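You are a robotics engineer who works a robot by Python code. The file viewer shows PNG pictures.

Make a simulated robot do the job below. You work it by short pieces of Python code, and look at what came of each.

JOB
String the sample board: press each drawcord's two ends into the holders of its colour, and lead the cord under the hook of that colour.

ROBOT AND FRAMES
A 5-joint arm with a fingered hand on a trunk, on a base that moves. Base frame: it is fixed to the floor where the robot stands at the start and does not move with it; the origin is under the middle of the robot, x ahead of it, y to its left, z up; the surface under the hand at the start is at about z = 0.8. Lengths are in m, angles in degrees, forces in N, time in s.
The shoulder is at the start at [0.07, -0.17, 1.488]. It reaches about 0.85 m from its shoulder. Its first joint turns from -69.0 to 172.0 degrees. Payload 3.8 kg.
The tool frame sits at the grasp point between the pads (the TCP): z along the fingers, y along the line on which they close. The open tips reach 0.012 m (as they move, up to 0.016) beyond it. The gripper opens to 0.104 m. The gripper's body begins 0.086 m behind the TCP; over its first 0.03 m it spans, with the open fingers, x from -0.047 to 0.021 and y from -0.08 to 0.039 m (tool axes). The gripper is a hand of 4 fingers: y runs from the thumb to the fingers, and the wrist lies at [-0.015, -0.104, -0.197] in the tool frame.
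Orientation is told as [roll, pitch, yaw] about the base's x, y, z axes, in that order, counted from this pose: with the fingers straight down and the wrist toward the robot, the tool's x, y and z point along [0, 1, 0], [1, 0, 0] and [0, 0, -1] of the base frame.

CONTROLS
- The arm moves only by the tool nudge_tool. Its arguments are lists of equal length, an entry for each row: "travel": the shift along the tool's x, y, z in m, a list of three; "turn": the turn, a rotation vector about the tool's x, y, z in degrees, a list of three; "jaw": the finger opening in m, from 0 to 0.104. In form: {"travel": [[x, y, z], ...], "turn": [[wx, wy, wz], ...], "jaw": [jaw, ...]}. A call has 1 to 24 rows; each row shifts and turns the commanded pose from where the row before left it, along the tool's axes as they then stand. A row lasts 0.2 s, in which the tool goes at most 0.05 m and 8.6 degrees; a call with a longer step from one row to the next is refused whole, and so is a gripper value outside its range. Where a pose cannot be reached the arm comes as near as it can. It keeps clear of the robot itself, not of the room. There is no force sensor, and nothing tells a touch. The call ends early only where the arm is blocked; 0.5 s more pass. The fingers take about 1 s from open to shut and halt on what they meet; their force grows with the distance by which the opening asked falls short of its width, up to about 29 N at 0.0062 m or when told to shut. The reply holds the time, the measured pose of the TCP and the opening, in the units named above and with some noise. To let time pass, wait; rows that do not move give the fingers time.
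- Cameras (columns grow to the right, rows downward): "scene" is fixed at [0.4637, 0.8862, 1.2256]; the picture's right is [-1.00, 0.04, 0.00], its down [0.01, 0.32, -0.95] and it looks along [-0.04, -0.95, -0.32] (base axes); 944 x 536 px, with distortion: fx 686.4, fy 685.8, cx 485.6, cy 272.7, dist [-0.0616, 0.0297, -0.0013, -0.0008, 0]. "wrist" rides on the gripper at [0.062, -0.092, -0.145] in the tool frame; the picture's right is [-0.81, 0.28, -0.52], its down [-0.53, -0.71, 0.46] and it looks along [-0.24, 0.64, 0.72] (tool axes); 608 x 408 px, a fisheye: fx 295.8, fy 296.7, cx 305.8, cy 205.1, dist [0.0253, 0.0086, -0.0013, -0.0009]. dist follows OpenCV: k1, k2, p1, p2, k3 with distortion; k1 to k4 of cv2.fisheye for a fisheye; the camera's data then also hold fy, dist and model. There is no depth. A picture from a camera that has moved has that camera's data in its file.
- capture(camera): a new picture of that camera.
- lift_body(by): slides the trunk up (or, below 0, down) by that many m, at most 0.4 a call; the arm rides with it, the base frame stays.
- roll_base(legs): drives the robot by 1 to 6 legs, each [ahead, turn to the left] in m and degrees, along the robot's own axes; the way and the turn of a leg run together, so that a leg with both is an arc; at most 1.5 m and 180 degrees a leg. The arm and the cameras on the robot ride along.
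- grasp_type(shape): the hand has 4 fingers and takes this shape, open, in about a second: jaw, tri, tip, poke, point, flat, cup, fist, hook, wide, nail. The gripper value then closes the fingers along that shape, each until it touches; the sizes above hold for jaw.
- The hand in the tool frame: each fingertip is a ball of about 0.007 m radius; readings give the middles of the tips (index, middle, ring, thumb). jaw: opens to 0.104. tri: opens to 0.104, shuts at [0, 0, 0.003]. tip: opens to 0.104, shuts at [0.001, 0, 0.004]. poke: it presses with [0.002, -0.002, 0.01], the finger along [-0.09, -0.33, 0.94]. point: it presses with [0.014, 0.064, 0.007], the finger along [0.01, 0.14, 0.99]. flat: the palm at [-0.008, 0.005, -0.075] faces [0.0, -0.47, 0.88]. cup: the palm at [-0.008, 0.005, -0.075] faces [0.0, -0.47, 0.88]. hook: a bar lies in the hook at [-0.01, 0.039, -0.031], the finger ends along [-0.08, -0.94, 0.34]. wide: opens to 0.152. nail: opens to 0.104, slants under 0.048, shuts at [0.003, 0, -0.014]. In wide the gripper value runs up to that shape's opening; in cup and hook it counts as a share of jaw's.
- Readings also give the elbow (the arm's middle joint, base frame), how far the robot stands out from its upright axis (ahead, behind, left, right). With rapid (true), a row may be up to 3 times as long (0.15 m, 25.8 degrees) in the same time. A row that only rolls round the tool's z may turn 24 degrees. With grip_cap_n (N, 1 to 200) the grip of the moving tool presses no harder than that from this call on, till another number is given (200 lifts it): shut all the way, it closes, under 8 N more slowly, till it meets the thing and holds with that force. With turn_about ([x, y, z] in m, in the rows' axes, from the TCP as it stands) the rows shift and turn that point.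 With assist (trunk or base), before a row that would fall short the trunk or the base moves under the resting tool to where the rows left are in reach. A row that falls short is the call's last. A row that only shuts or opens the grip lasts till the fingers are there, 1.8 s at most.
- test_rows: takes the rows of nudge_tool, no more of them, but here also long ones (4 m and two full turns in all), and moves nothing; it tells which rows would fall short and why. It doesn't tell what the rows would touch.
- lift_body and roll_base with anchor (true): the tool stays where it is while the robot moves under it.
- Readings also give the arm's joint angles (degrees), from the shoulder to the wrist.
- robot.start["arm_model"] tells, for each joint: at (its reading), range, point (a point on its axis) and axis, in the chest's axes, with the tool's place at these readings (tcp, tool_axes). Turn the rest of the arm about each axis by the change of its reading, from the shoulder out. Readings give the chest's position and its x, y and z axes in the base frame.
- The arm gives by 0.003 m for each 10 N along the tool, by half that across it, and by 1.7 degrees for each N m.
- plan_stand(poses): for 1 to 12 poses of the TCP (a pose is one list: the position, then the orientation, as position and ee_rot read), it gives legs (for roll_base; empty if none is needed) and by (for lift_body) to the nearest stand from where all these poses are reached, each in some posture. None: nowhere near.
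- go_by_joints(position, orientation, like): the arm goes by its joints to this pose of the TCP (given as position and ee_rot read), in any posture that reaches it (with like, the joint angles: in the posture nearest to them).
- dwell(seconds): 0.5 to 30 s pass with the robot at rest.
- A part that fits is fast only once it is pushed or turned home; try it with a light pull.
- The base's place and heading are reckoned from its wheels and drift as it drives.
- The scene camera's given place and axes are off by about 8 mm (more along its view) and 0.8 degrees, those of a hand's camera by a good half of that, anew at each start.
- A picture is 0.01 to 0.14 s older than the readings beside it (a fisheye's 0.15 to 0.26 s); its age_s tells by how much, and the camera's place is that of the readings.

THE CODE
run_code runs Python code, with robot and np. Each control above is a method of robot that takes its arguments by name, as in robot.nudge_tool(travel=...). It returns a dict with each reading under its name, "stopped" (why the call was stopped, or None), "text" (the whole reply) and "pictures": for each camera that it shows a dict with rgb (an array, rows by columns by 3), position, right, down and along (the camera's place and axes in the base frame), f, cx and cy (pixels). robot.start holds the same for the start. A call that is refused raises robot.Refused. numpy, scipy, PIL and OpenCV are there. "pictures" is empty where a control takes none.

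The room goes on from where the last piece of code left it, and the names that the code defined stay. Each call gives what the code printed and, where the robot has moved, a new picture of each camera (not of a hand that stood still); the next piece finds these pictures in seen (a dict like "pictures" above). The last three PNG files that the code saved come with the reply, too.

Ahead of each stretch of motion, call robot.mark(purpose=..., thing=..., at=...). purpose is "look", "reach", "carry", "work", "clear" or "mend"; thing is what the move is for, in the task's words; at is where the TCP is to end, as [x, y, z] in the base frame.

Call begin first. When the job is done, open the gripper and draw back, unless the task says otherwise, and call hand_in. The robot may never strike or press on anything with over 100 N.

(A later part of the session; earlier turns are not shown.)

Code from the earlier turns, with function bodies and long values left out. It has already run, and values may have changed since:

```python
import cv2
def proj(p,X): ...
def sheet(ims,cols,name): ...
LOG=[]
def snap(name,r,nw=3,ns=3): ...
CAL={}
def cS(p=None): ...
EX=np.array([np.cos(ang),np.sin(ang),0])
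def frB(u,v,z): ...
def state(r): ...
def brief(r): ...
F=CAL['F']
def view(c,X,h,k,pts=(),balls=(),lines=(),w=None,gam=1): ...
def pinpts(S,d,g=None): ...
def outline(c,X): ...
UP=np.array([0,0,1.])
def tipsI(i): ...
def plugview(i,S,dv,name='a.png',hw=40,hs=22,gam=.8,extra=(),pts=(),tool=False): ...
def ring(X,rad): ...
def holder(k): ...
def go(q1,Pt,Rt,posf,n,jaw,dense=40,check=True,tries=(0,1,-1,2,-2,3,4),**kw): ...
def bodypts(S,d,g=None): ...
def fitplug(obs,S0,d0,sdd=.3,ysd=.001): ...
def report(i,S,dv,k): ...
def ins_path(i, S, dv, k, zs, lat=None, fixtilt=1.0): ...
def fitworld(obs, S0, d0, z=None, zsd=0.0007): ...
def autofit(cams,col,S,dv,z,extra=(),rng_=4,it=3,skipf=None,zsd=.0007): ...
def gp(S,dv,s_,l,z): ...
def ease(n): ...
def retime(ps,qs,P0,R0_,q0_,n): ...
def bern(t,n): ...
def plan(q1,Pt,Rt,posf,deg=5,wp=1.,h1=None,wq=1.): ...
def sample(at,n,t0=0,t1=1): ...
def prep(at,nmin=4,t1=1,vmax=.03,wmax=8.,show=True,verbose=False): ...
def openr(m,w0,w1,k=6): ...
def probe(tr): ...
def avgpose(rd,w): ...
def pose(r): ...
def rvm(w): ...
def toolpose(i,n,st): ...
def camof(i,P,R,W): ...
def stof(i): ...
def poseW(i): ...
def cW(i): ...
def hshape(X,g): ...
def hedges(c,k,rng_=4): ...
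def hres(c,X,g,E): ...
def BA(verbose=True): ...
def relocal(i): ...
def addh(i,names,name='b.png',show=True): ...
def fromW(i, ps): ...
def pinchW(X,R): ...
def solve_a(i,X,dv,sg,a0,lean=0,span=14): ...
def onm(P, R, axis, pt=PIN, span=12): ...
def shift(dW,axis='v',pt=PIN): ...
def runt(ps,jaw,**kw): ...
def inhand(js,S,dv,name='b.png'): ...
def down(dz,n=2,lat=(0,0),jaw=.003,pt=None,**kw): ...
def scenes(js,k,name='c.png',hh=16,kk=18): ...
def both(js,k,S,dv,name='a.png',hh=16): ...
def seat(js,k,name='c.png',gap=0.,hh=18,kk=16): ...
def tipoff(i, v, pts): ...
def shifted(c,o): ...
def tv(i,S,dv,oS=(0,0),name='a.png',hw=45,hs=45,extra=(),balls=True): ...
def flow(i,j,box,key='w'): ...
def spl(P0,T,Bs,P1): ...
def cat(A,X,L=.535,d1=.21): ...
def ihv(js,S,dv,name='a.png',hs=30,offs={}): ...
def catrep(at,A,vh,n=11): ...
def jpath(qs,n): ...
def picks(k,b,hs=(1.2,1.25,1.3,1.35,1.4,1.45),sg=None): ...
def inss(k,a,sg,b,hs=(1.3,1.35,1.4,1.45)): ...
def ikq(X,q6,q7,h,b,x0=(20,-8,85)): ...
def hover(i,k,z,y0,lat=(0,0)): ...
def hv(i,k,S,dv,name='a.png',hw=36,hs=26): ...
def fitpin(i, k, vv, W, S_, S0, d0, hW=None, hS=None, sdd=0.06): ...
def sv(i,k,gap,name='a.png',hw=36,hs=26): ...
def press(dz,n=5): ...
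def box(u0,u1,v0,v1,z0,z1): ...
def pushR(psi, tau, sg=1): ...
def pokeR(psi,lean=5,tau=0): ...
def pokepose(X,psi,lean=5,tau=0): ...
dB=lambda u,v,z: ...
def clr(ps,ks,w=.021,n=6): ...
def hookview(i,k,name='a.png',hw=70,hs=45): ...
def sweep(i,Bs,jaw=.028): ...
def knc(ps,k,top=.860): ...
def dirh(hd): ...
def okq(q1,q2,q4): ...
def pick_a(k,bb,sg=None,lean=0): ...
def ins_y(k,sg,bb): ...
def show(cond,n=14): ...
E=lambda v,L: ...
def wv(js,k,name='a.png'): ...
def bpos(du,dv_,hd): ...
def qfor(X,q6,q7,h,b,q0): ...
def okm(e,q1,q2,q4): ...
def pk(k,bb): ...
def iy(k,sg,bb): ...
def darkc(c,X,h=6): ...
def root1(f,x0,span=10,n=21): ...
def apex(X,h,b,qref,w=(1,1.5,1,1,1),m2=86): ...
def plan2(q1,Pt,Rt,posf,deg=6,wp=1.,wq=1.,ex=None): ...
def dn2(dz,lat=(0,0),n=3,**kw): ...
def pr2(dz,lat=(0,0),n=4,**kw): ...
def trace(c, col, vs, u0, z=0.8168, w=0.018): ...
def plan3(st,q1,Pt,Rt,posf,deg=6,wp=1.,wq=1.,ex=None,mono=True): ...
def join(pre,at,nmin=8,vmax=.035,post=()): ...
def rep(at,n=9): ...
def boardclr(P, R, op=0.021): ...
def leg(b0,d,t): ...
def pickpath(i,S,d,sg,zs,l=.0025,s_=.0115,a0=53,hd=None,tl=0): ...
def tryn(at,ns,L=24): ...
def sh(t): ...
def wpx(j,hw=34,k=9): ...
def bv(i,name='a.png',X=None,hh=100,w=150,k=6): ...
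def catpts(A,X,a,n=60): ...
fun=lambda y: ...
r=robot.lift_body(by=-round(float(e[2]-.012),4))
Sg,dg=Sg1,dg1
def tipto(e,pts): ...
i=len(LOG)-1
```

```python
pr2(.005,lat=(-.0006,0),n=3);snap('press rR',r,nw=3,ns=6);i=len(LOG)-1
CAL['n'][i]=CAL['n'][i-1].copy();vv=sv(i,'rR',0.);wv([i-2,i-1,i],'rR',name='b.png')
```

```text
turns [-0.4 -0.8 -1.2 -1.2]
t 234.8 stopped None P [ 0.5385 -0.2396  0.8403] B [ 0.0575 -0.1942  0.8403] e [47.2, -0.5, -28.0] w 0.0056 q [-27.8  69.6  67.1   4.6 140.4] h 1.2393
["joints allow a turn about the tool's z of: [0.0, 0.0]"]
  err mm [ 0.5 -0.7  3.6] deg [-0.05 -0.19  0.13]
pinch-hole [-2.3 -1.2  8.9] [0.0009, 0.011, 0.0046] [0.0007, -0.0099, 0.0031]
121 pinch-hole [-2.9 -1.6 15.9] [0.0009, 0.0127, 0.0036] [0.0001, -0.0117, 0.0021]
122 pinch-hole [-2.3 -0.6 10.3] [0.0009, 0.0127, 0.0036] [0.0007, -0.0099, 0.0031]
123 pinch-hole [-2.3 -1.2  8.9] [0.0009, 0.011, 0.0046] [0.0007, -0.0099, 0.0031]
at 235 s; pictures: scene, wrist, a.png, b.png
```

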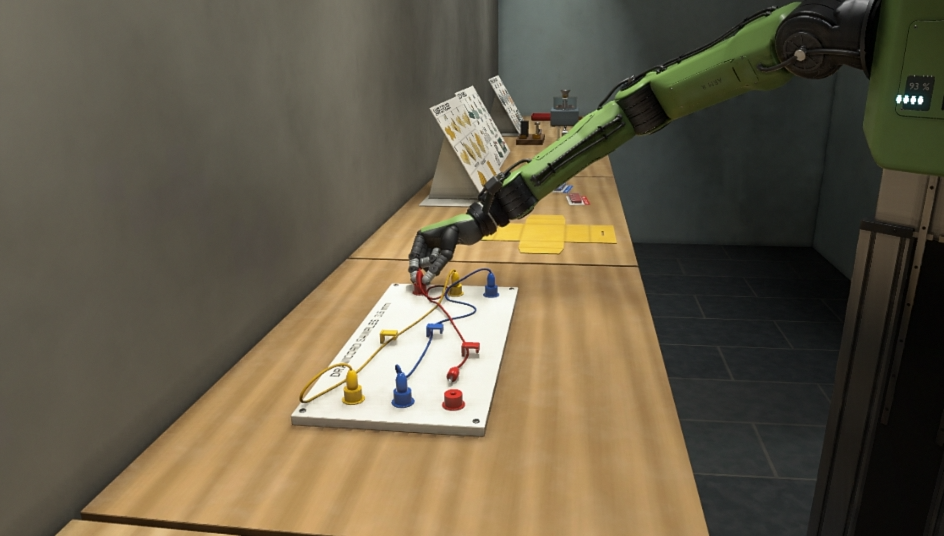

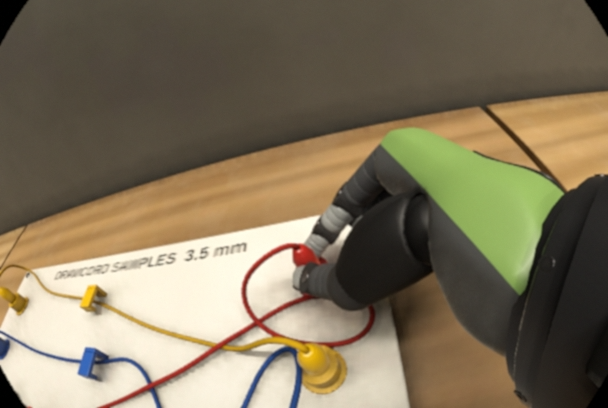

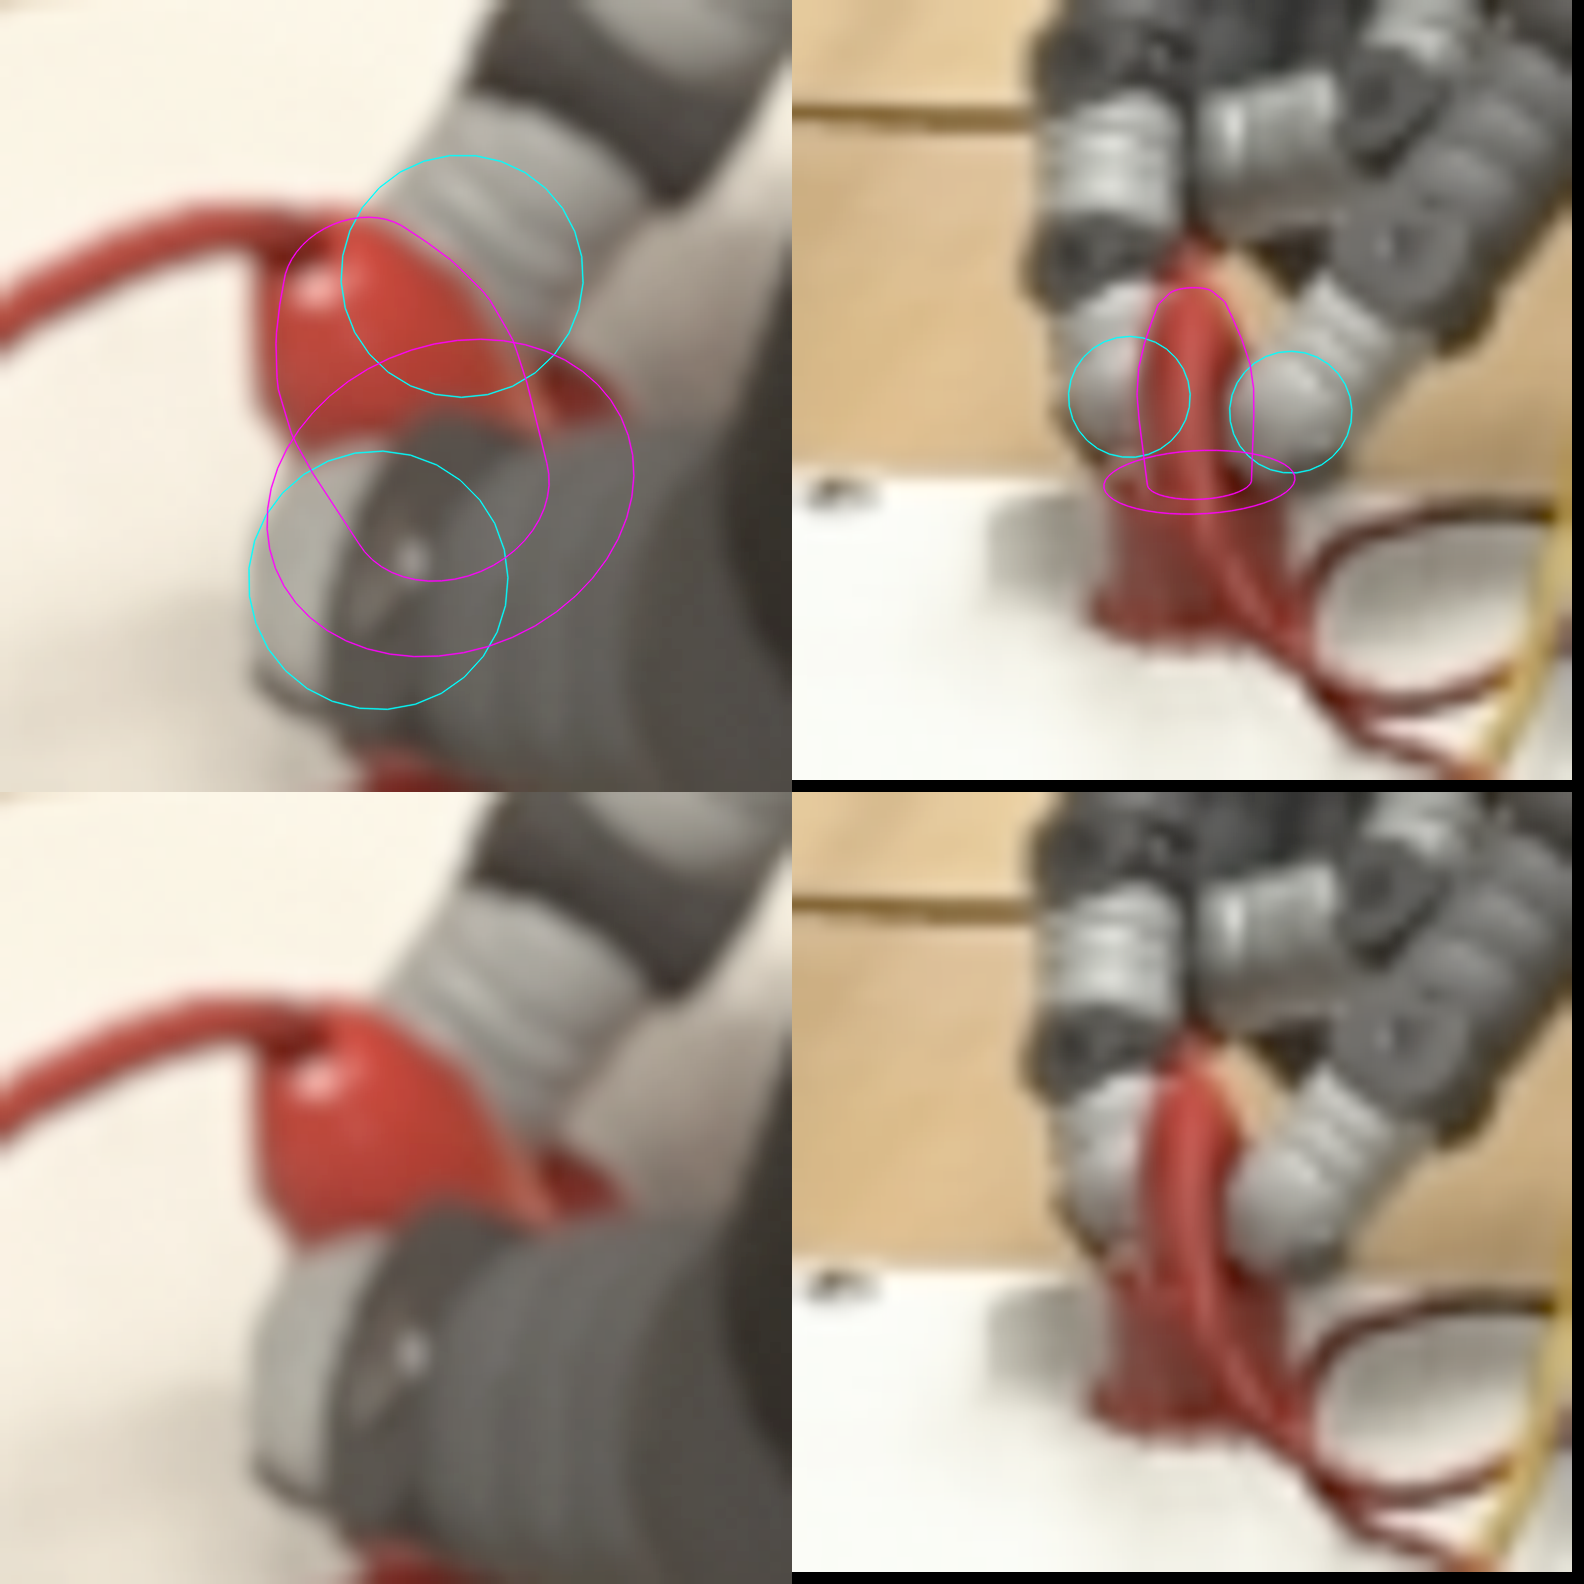

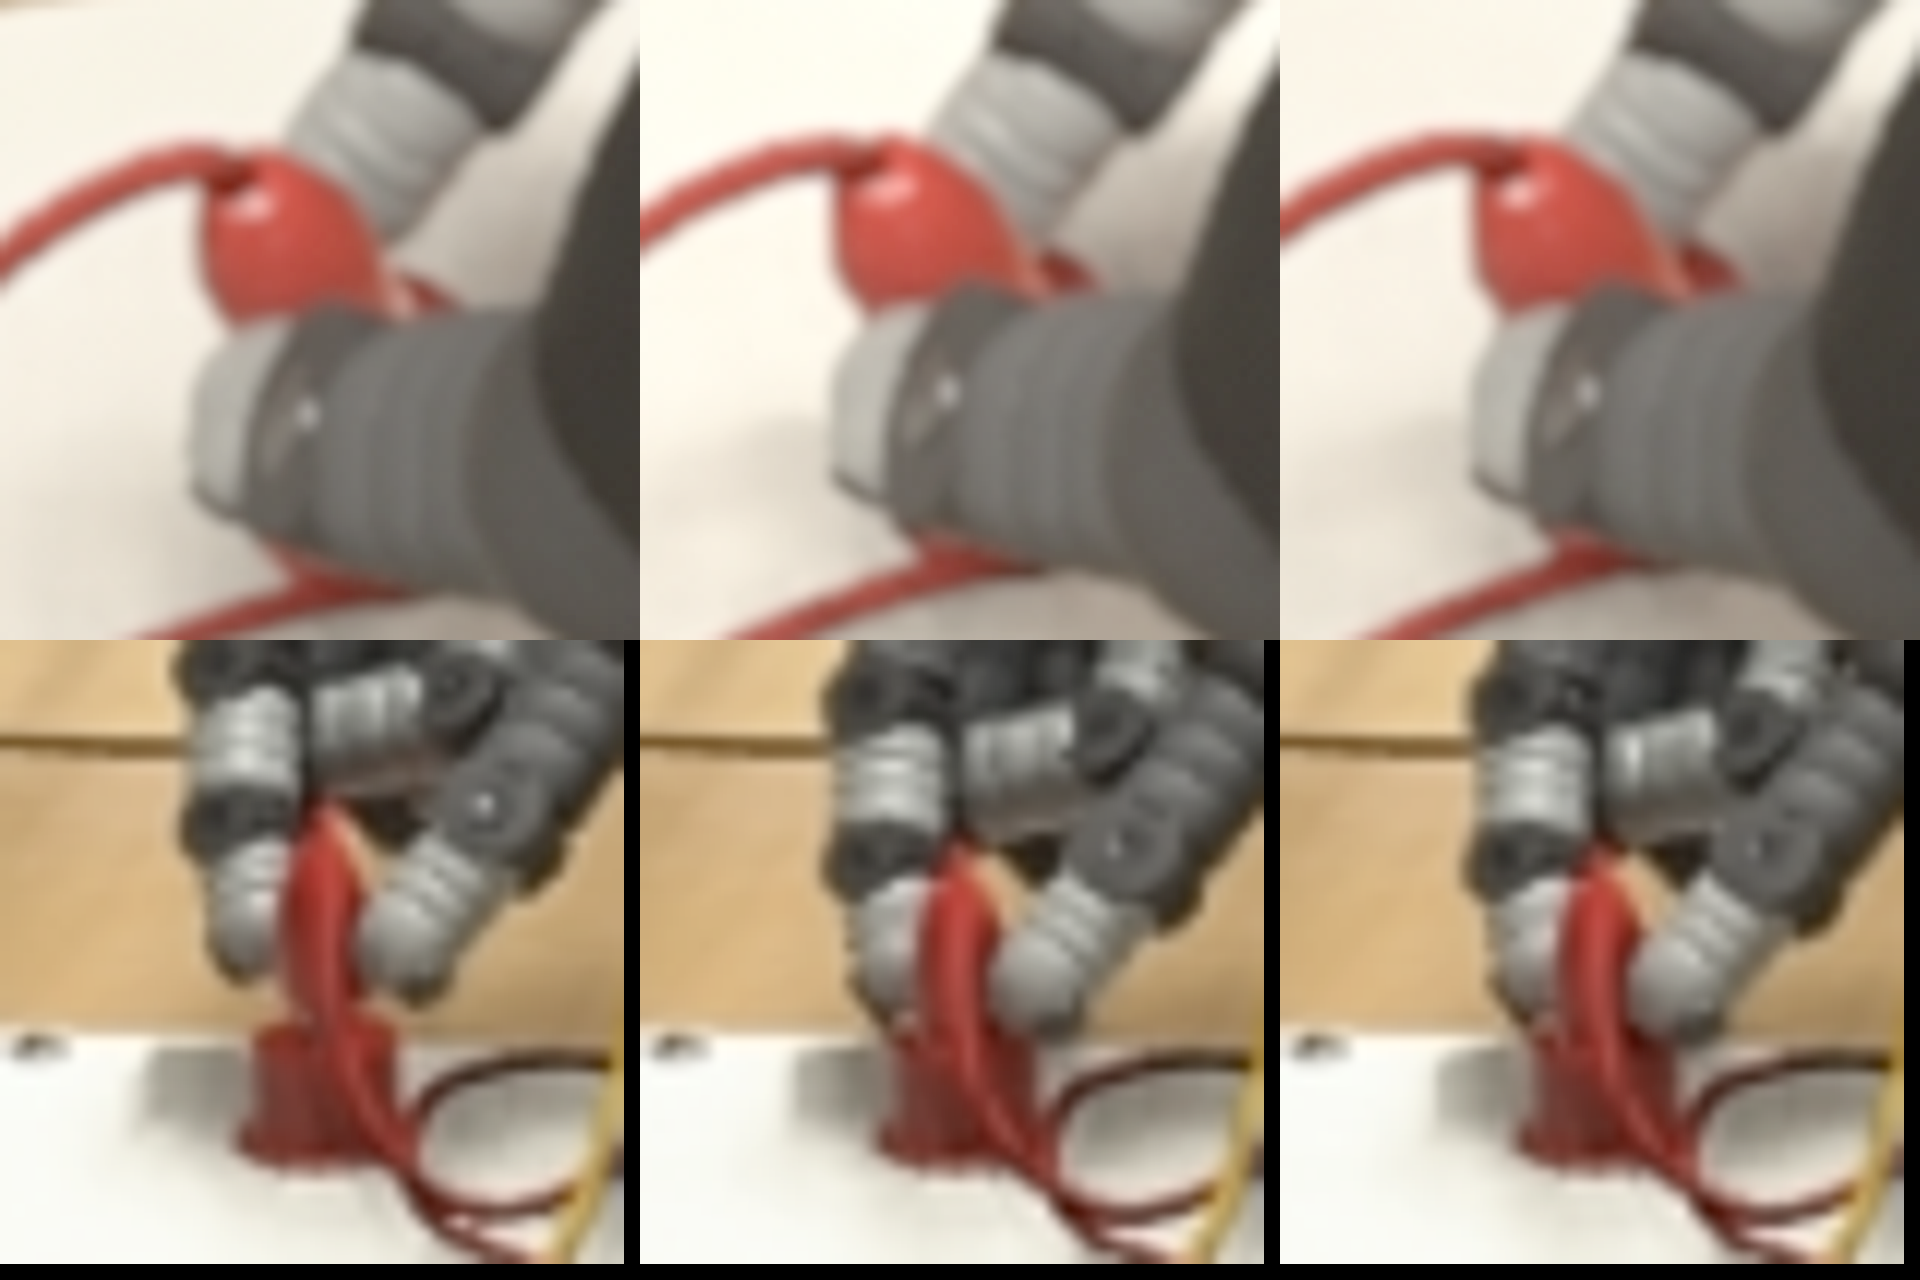

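```python
o=[];o2=[]
for j,k in ((25,'yR'),(95,'bR'),(i-1,'rR'),(i,'rR')):
    X=F['h'+k];c=cS(LOG[j]['s']);o.append(view(c,X+UP*.012,17,14,gam=.7,lines=[outline(c,bodypts(X,-UP)),ring(X,.0108)]));c=cW(j);o2.append(view(c,X+UP*.012,30,8,gam=.7,lines=[outline(c,bodypts(X,-UP)),ring(X,.0108)]))
sheet(o+o2,4,'a.png')
```

```text
at 235 s; pictures: a.png
```

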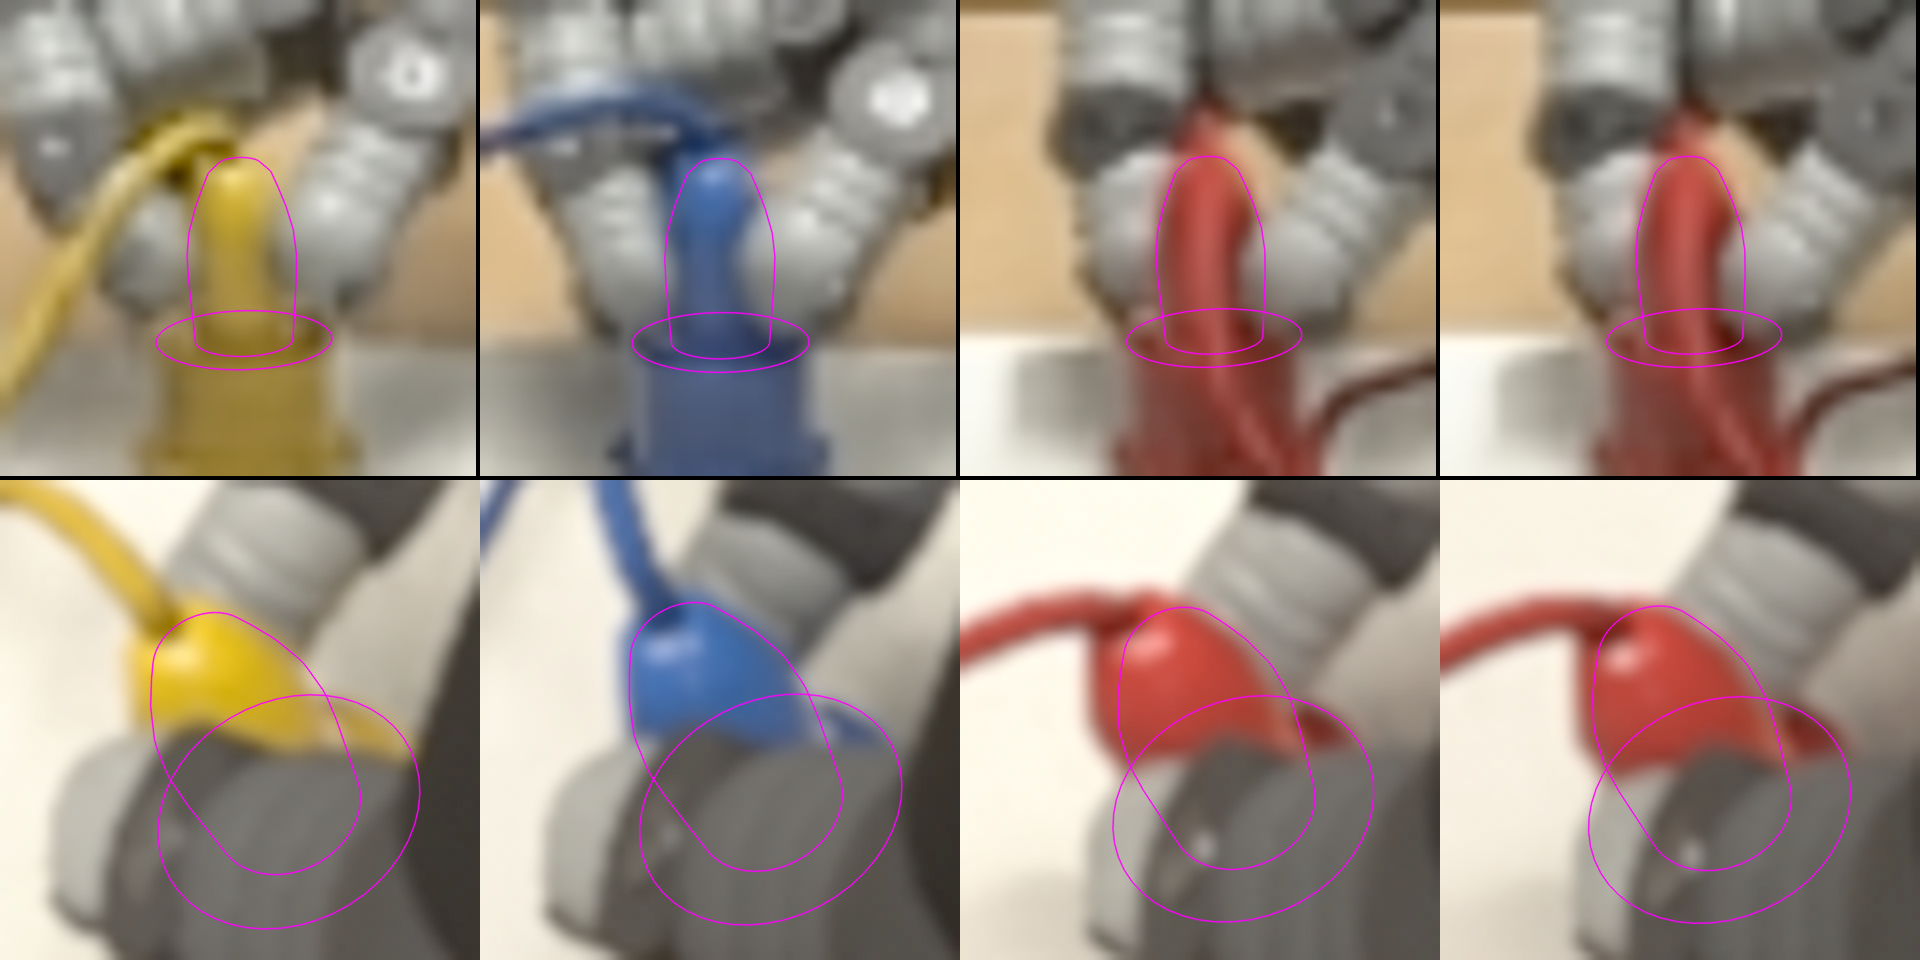

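```python
pr2(.0025,lat=(-.0003,0),n=2);snap('press2 rR',r,nw=3,ns=8);i=len(LOG)-1
CAL['n'][i]=CAL['n'][i-1].copy();wv([i-2,i-1,i],'rR',name='b.png')
def prof(j,k,zs=np.arange(.016,.036,.002)):
    c=cS(LOG[j]['s']);im=c['rgb'].astype(np.float32);out=[]
    for z in zs:
        px=proj(c,np.array([F['h'+k]+UP*z+EX*x for x in np.linspace(-.003,.003,7)])).astype(np.float32);s=cv2.remap(im,px[None,:,0],px[None,:,1],cv2.INTER_CUBIC)[0].mean(0);out.append((s[0]-s[1])/s.sum())
    return np.round(out,2)
for j in (i-3,i-2,i-1,i):print(j,prof(j,'rR'))
```

```text
turns [-0.3 -0.6 -0.6]
t 235.5 stopped None P [ 0.5389 -0.2393  0.8396] B [ 0.0578 -0.1938  0.8396] e [47.3, -0.9, -28.6] w 0.006 q [-27.2  69.   67.    4.1 139.9] h 1.2386
["joints allow a turn about the tool's z of: [0.0, 0.0]"]
  err mm [0.7 0.2 1.8] deg [-0.04 -0.37  0.05]
122 pinch-hole [-2.3 -0.6 10.3] [0.0009, 0.0127, 0.0036] [0.0007, -0.0099, 0.0031]
123 pinch-hole [-2.3 -1.2  8.9] [0.0009, 0.011, 0.0046] [0.0007, -0.0099, 0.0031]
124 pinch-hole [-1.9 -0.9  8.3] [0.0009, 0.011, 0.0046] [0.0009, -0.0112, 0.0028]
121 [0.43 0.45 0.47 0.48 0.47 0.45 0.39 0.35 0.31 0.26]
122 [0.45 0.46 0.45 0.39 0.32 0.27 0.25 0.22 0.07 0.02]
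123 [0.46 0.46 0.46 0.38 0.31 0.27 0.26 0.18 0.05 0.02]
124 [0.47 0.47 0.46 0.39 0.32 0.3  0.27 0.17 0.05 0.02]
at 236 s; pictures: scene, wrist, b.png
```

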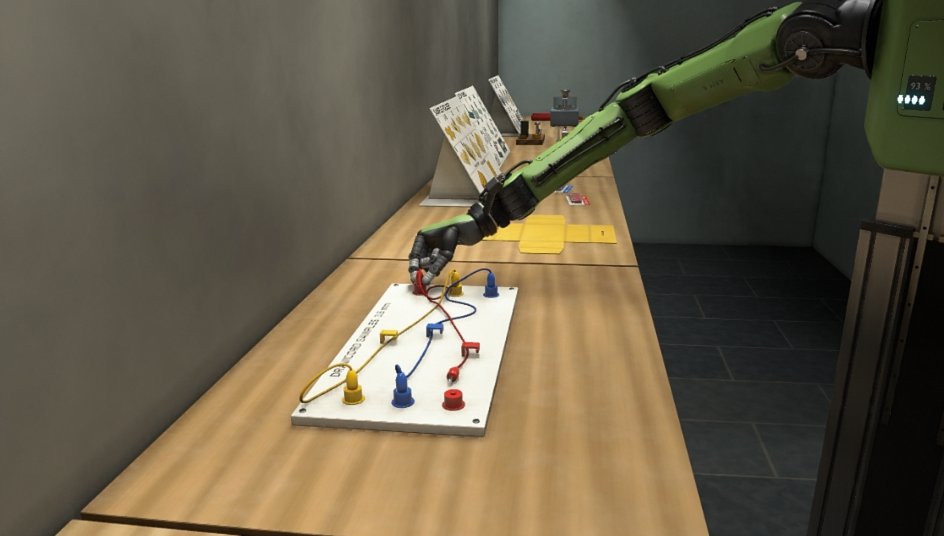

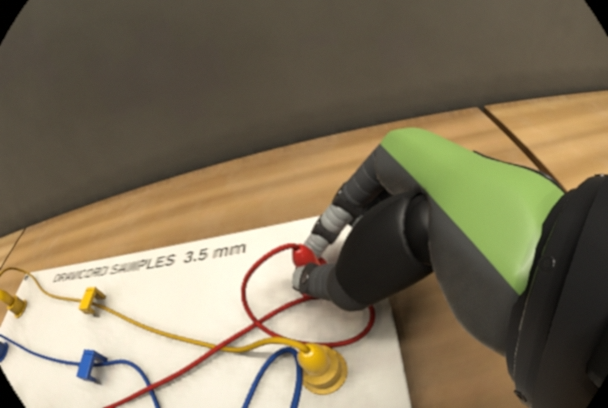

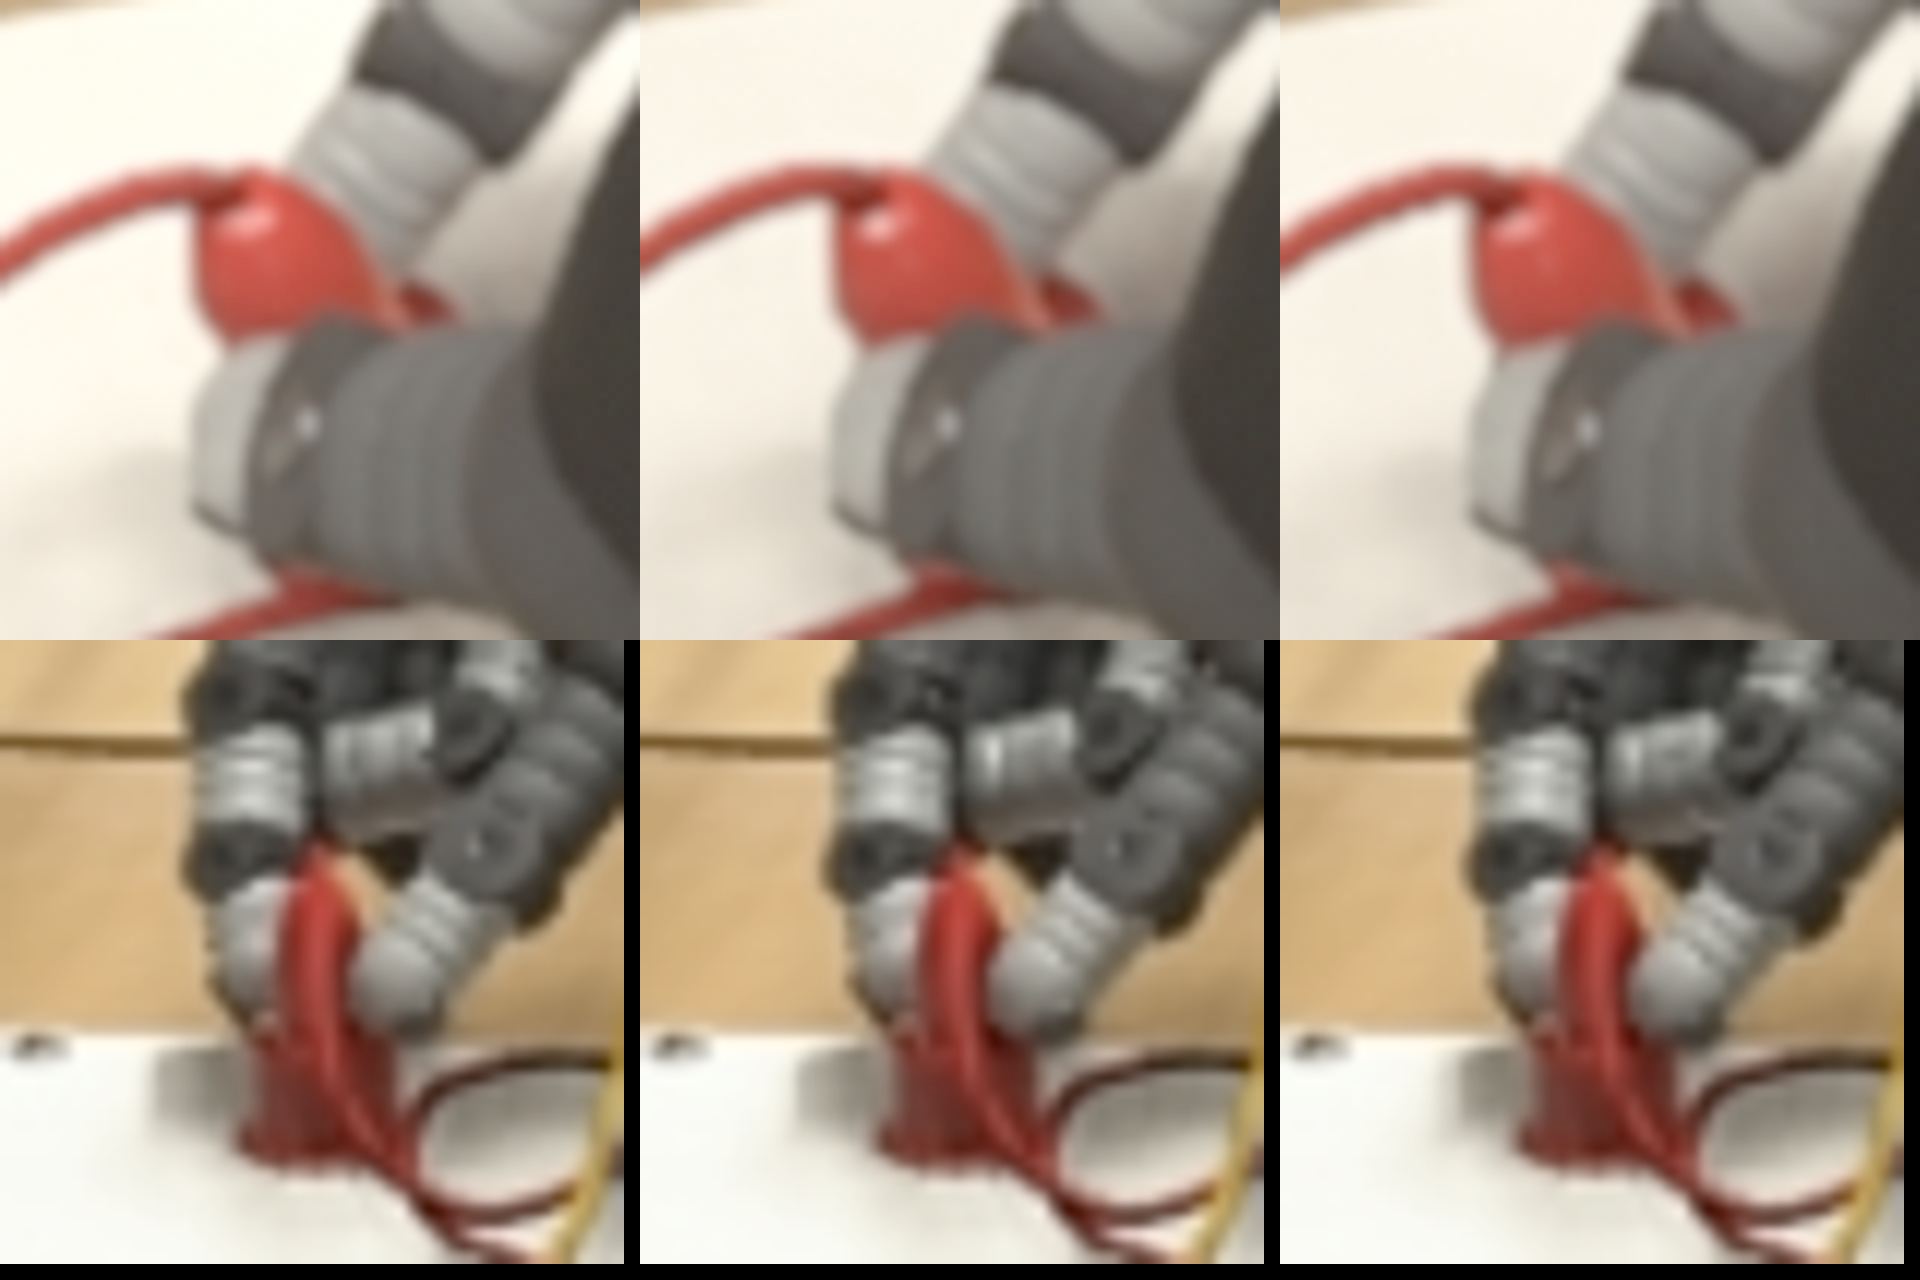

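```python
pr2(-.0115,lat=(.0008,-.0003),n=3,grip_cap_n=12);snap('pull rR',r,nw=3,ns=8);i=len(LOG)-1
CAL['n'][i]=CAL['n'][i-1].copy();wv([i-1,i],'rR',name='b.png')
for j in (i-1,i):print(j,prof(j,'rR'))
```

```text
turns [1.  2.1 3.1 3.1]
t 236.7 stopped None P [ 0.5384 -0.2388  0.8419] B [ 0.0573 -0.1934  0.8419] e [46.8, -0.1, -25.8] w 0.0067 q [-29.   70.9  66.7   7.1 140.9] h 1.238
["joints allow a turn about the tool's z of: [0.0, 0.0]"]
  err mm [-1.4  1.  -9.3] deg [-0.14  0.87 -0.39]
124 pinch-hole [-1.9 -0.9  8.3] [0.0009, 0.011, 0.0046] [0.0009, -0.0112, 0.0028]
125 pinch-hole [-2.6 -0.4 10.5] [0.0003, 0.0121, 0.0038] [-0.0001, -0.0109, 0.0035]
124 [0.47 0.47 0.46 0.39 0.32 0.3  0.27 0.17 0.05 0.02]
125 [0.47 0.47 0.46 0.39 0.35 0.31 0.26 0.24 0.11 0.03]
at 237 s; pictures: scene, wrist, b.png
```

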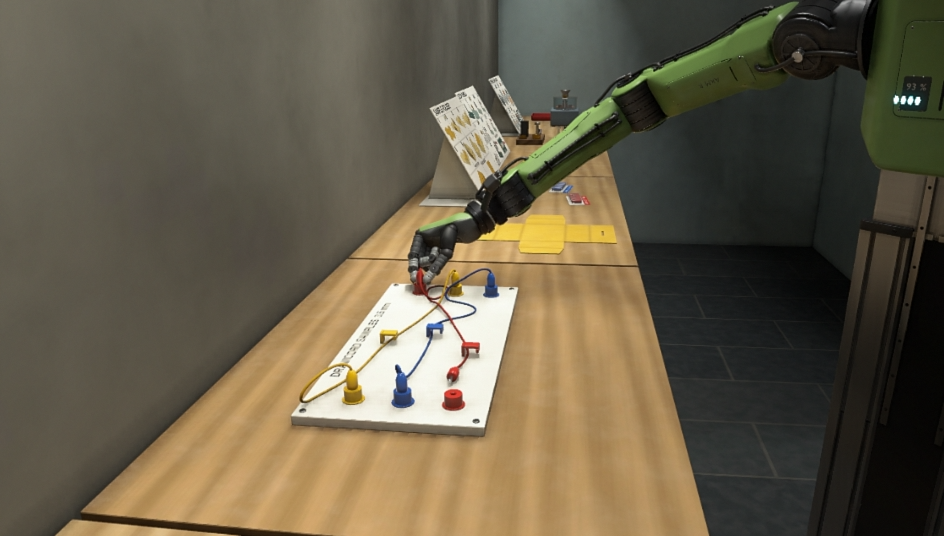

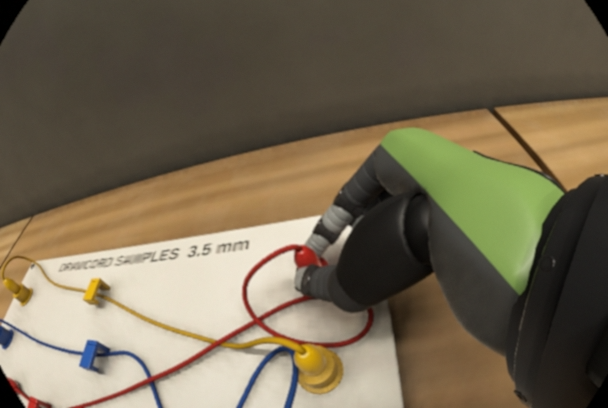

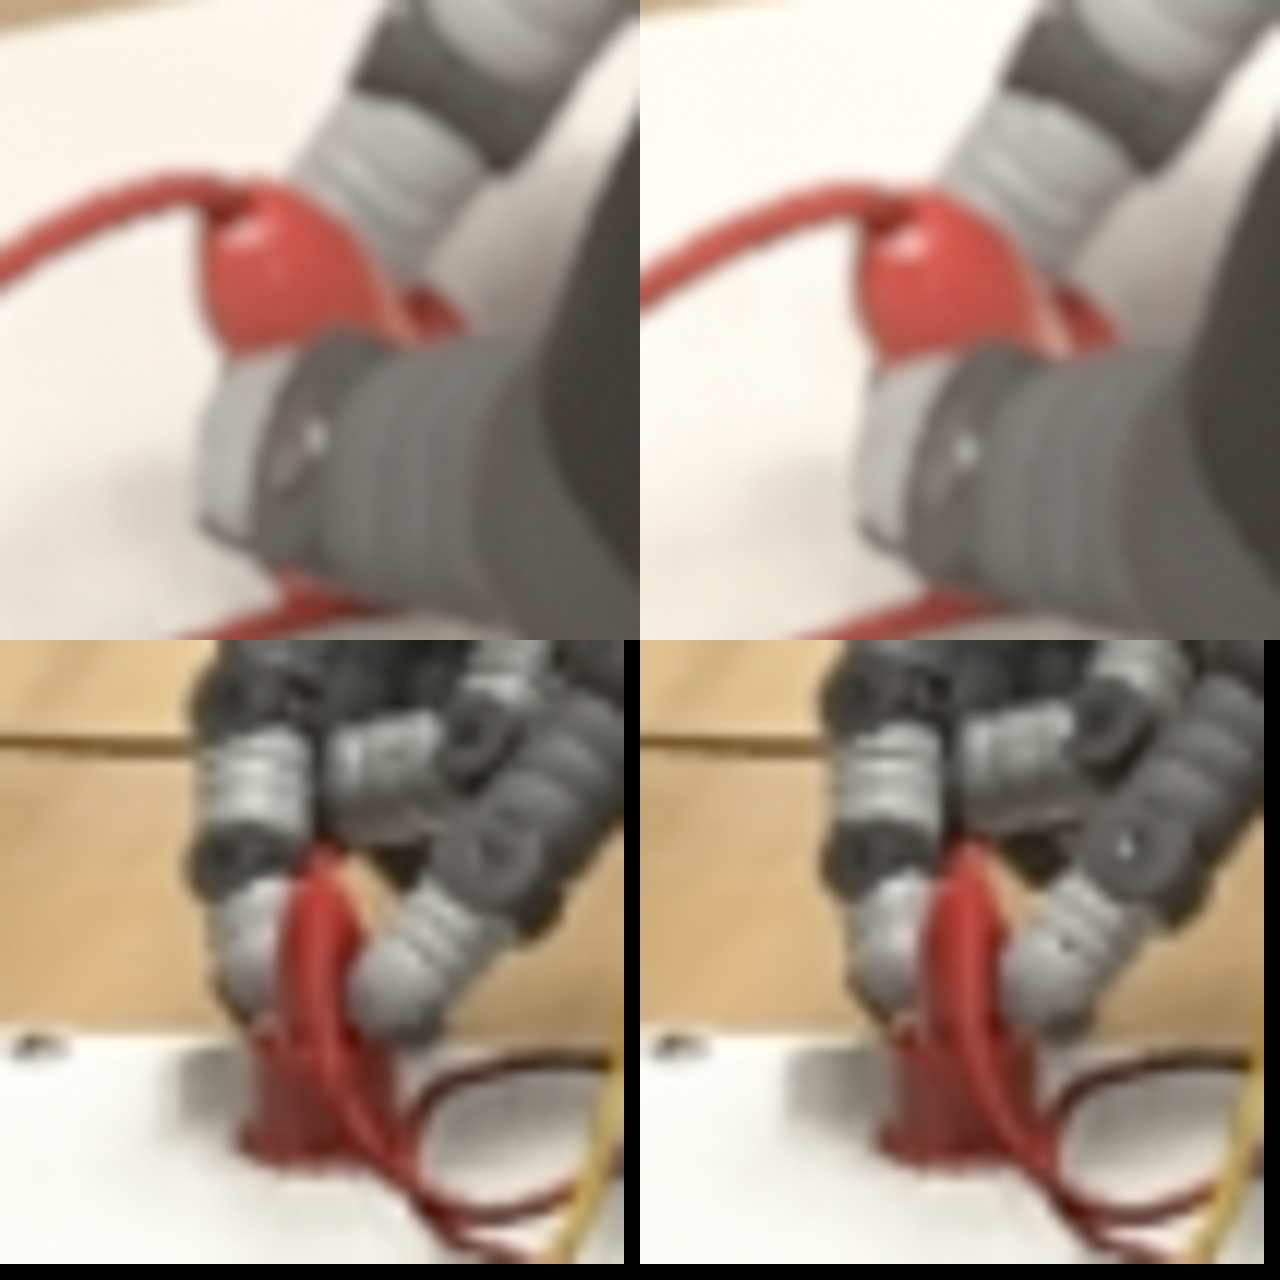

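```python
cs_=cS(LOG[i]['s']);q,h,b=state(r)
S_=frB(-.050,.130,.8215);d_=dirh(76)
S_,d_=autofit([cs_],'r',S_,d_,.8215,rng_=4)
v_=view(cs_,S_,22,20,gam=.85)
sheet([view(cs_,S_,22,20,gam=.85,lines=[outline(cs_,bodypts(S_,d_)),outline(cs_,pinpts(S_,d_))]),v_],2,'a.png')
```

```text
S [-0.0503  0.1314  0.822 ] mid z 0.8214 heading 81.2 pitch 3.1 cost 20.4
S [-0.0501  0.1317  0.822 ] mid z 0.8214 heading 79.9 pitch 2.8 cost 7.5
S [-0.05    0.1316  0.822 ] mid z 0.8214 heading 79.9 pitch 3.0 cost 6.8
at 237 s; pictures: a.png
```

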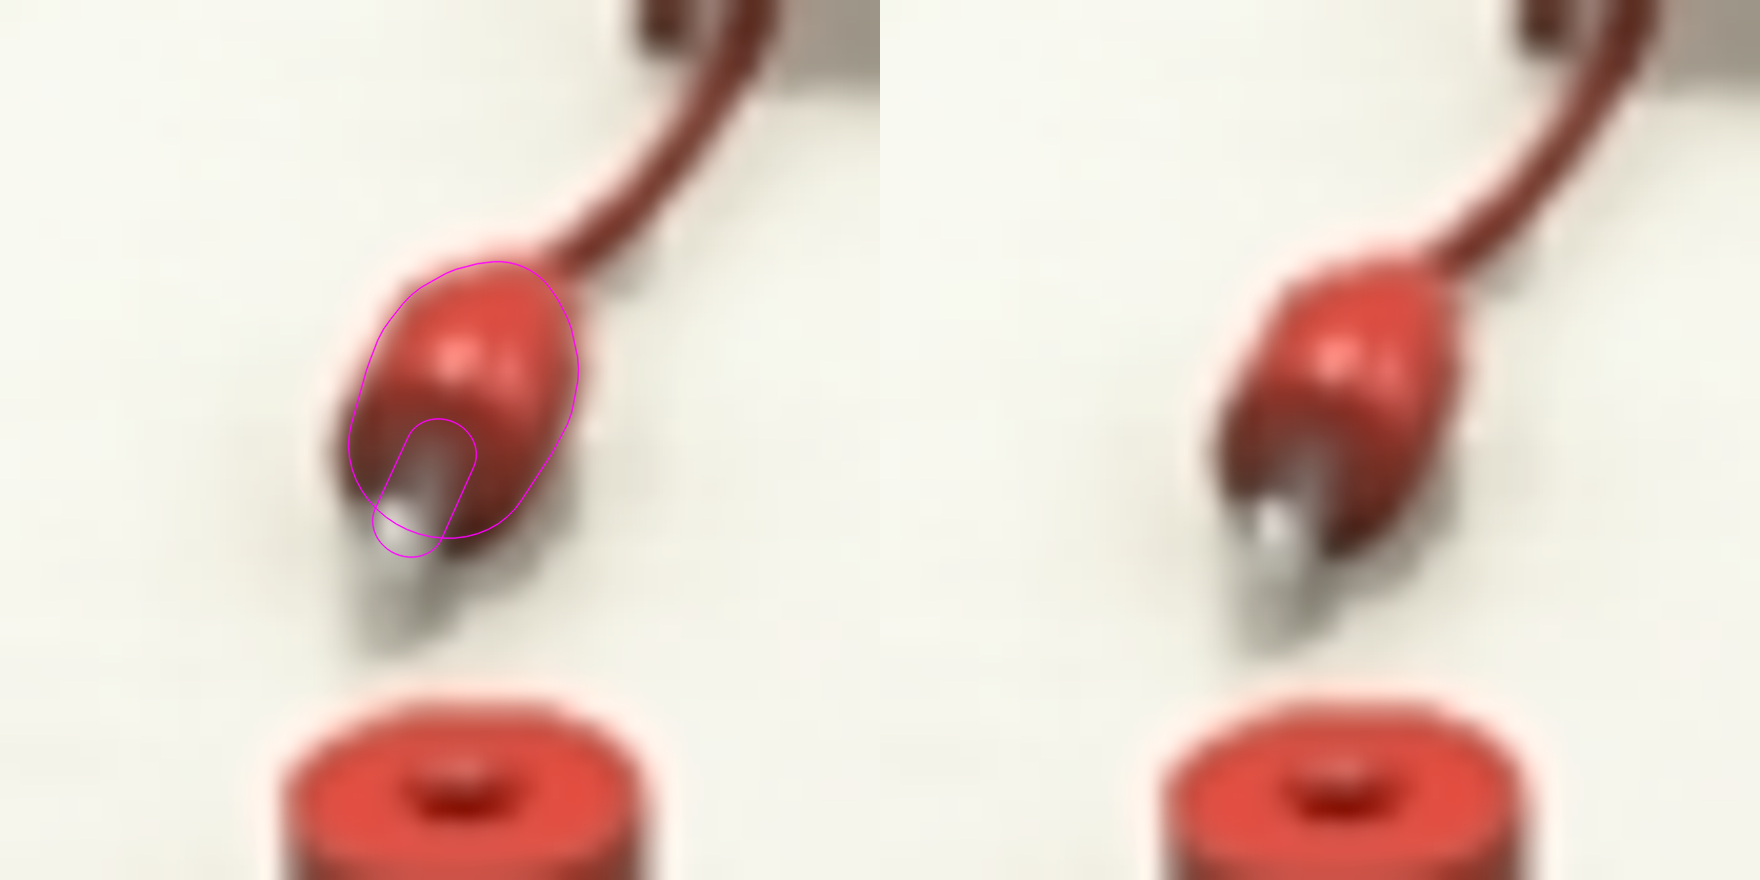

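```python
SrL,drL=frB(-.0496,.1328,.8215),dirh(77.5)
Pc,Rc=pose(r)
robot.mark(purpose='clear',thing="red drawcord's right end",at=[float(x) for x in Pc+UP*.128])
runt([(Pc,Rc)],.027,grip_cap_n=6)
r=robot.lift_body(by=.128);brief(r);snap('clear rR',r,nw=3,ns=8);i=len(LOG)-1
sheet([view(cS(LOG[i]['s']),frB(0,-.19,.835),30,14,gam=.8,w=66,lines=[outline(cS(LOG[i]['s']),bodypts(F['h'+k],-UP)) for k in ('rR','yR','bR')]),view(cS(LOG[i]['s']),frB(0,-.19,.835),30,14,gam=.8,w=66)],1,'a.png')
```

```text
t 238.2 stopped None P [ 0.5376 -0.2383  0.8414] B [ 0.0564 -0.193   0.8414] e [46.8, -0.1, -25.7] w 0.0283 q [-29.   70.8  66.8   7.2 140.7] h 1.2381
["joints allow a turn about the tool's z of: [0.0, 0.0]"]
  err mm [-0.8  0.6 -0.4] deg [ 0.03 -0.02  0.08]
t 240.0 stopped None P [ 0.5366 -0.2388  0.9691] B [ 0.0554 -0.1936  0.9691] e [46.8, -0.1, -25.7] w 0.0283 q [-29.   70.7  66.7   7.1 140.7] h 1.3657
at 240 s; pictures: scene, wrist, a.png
```

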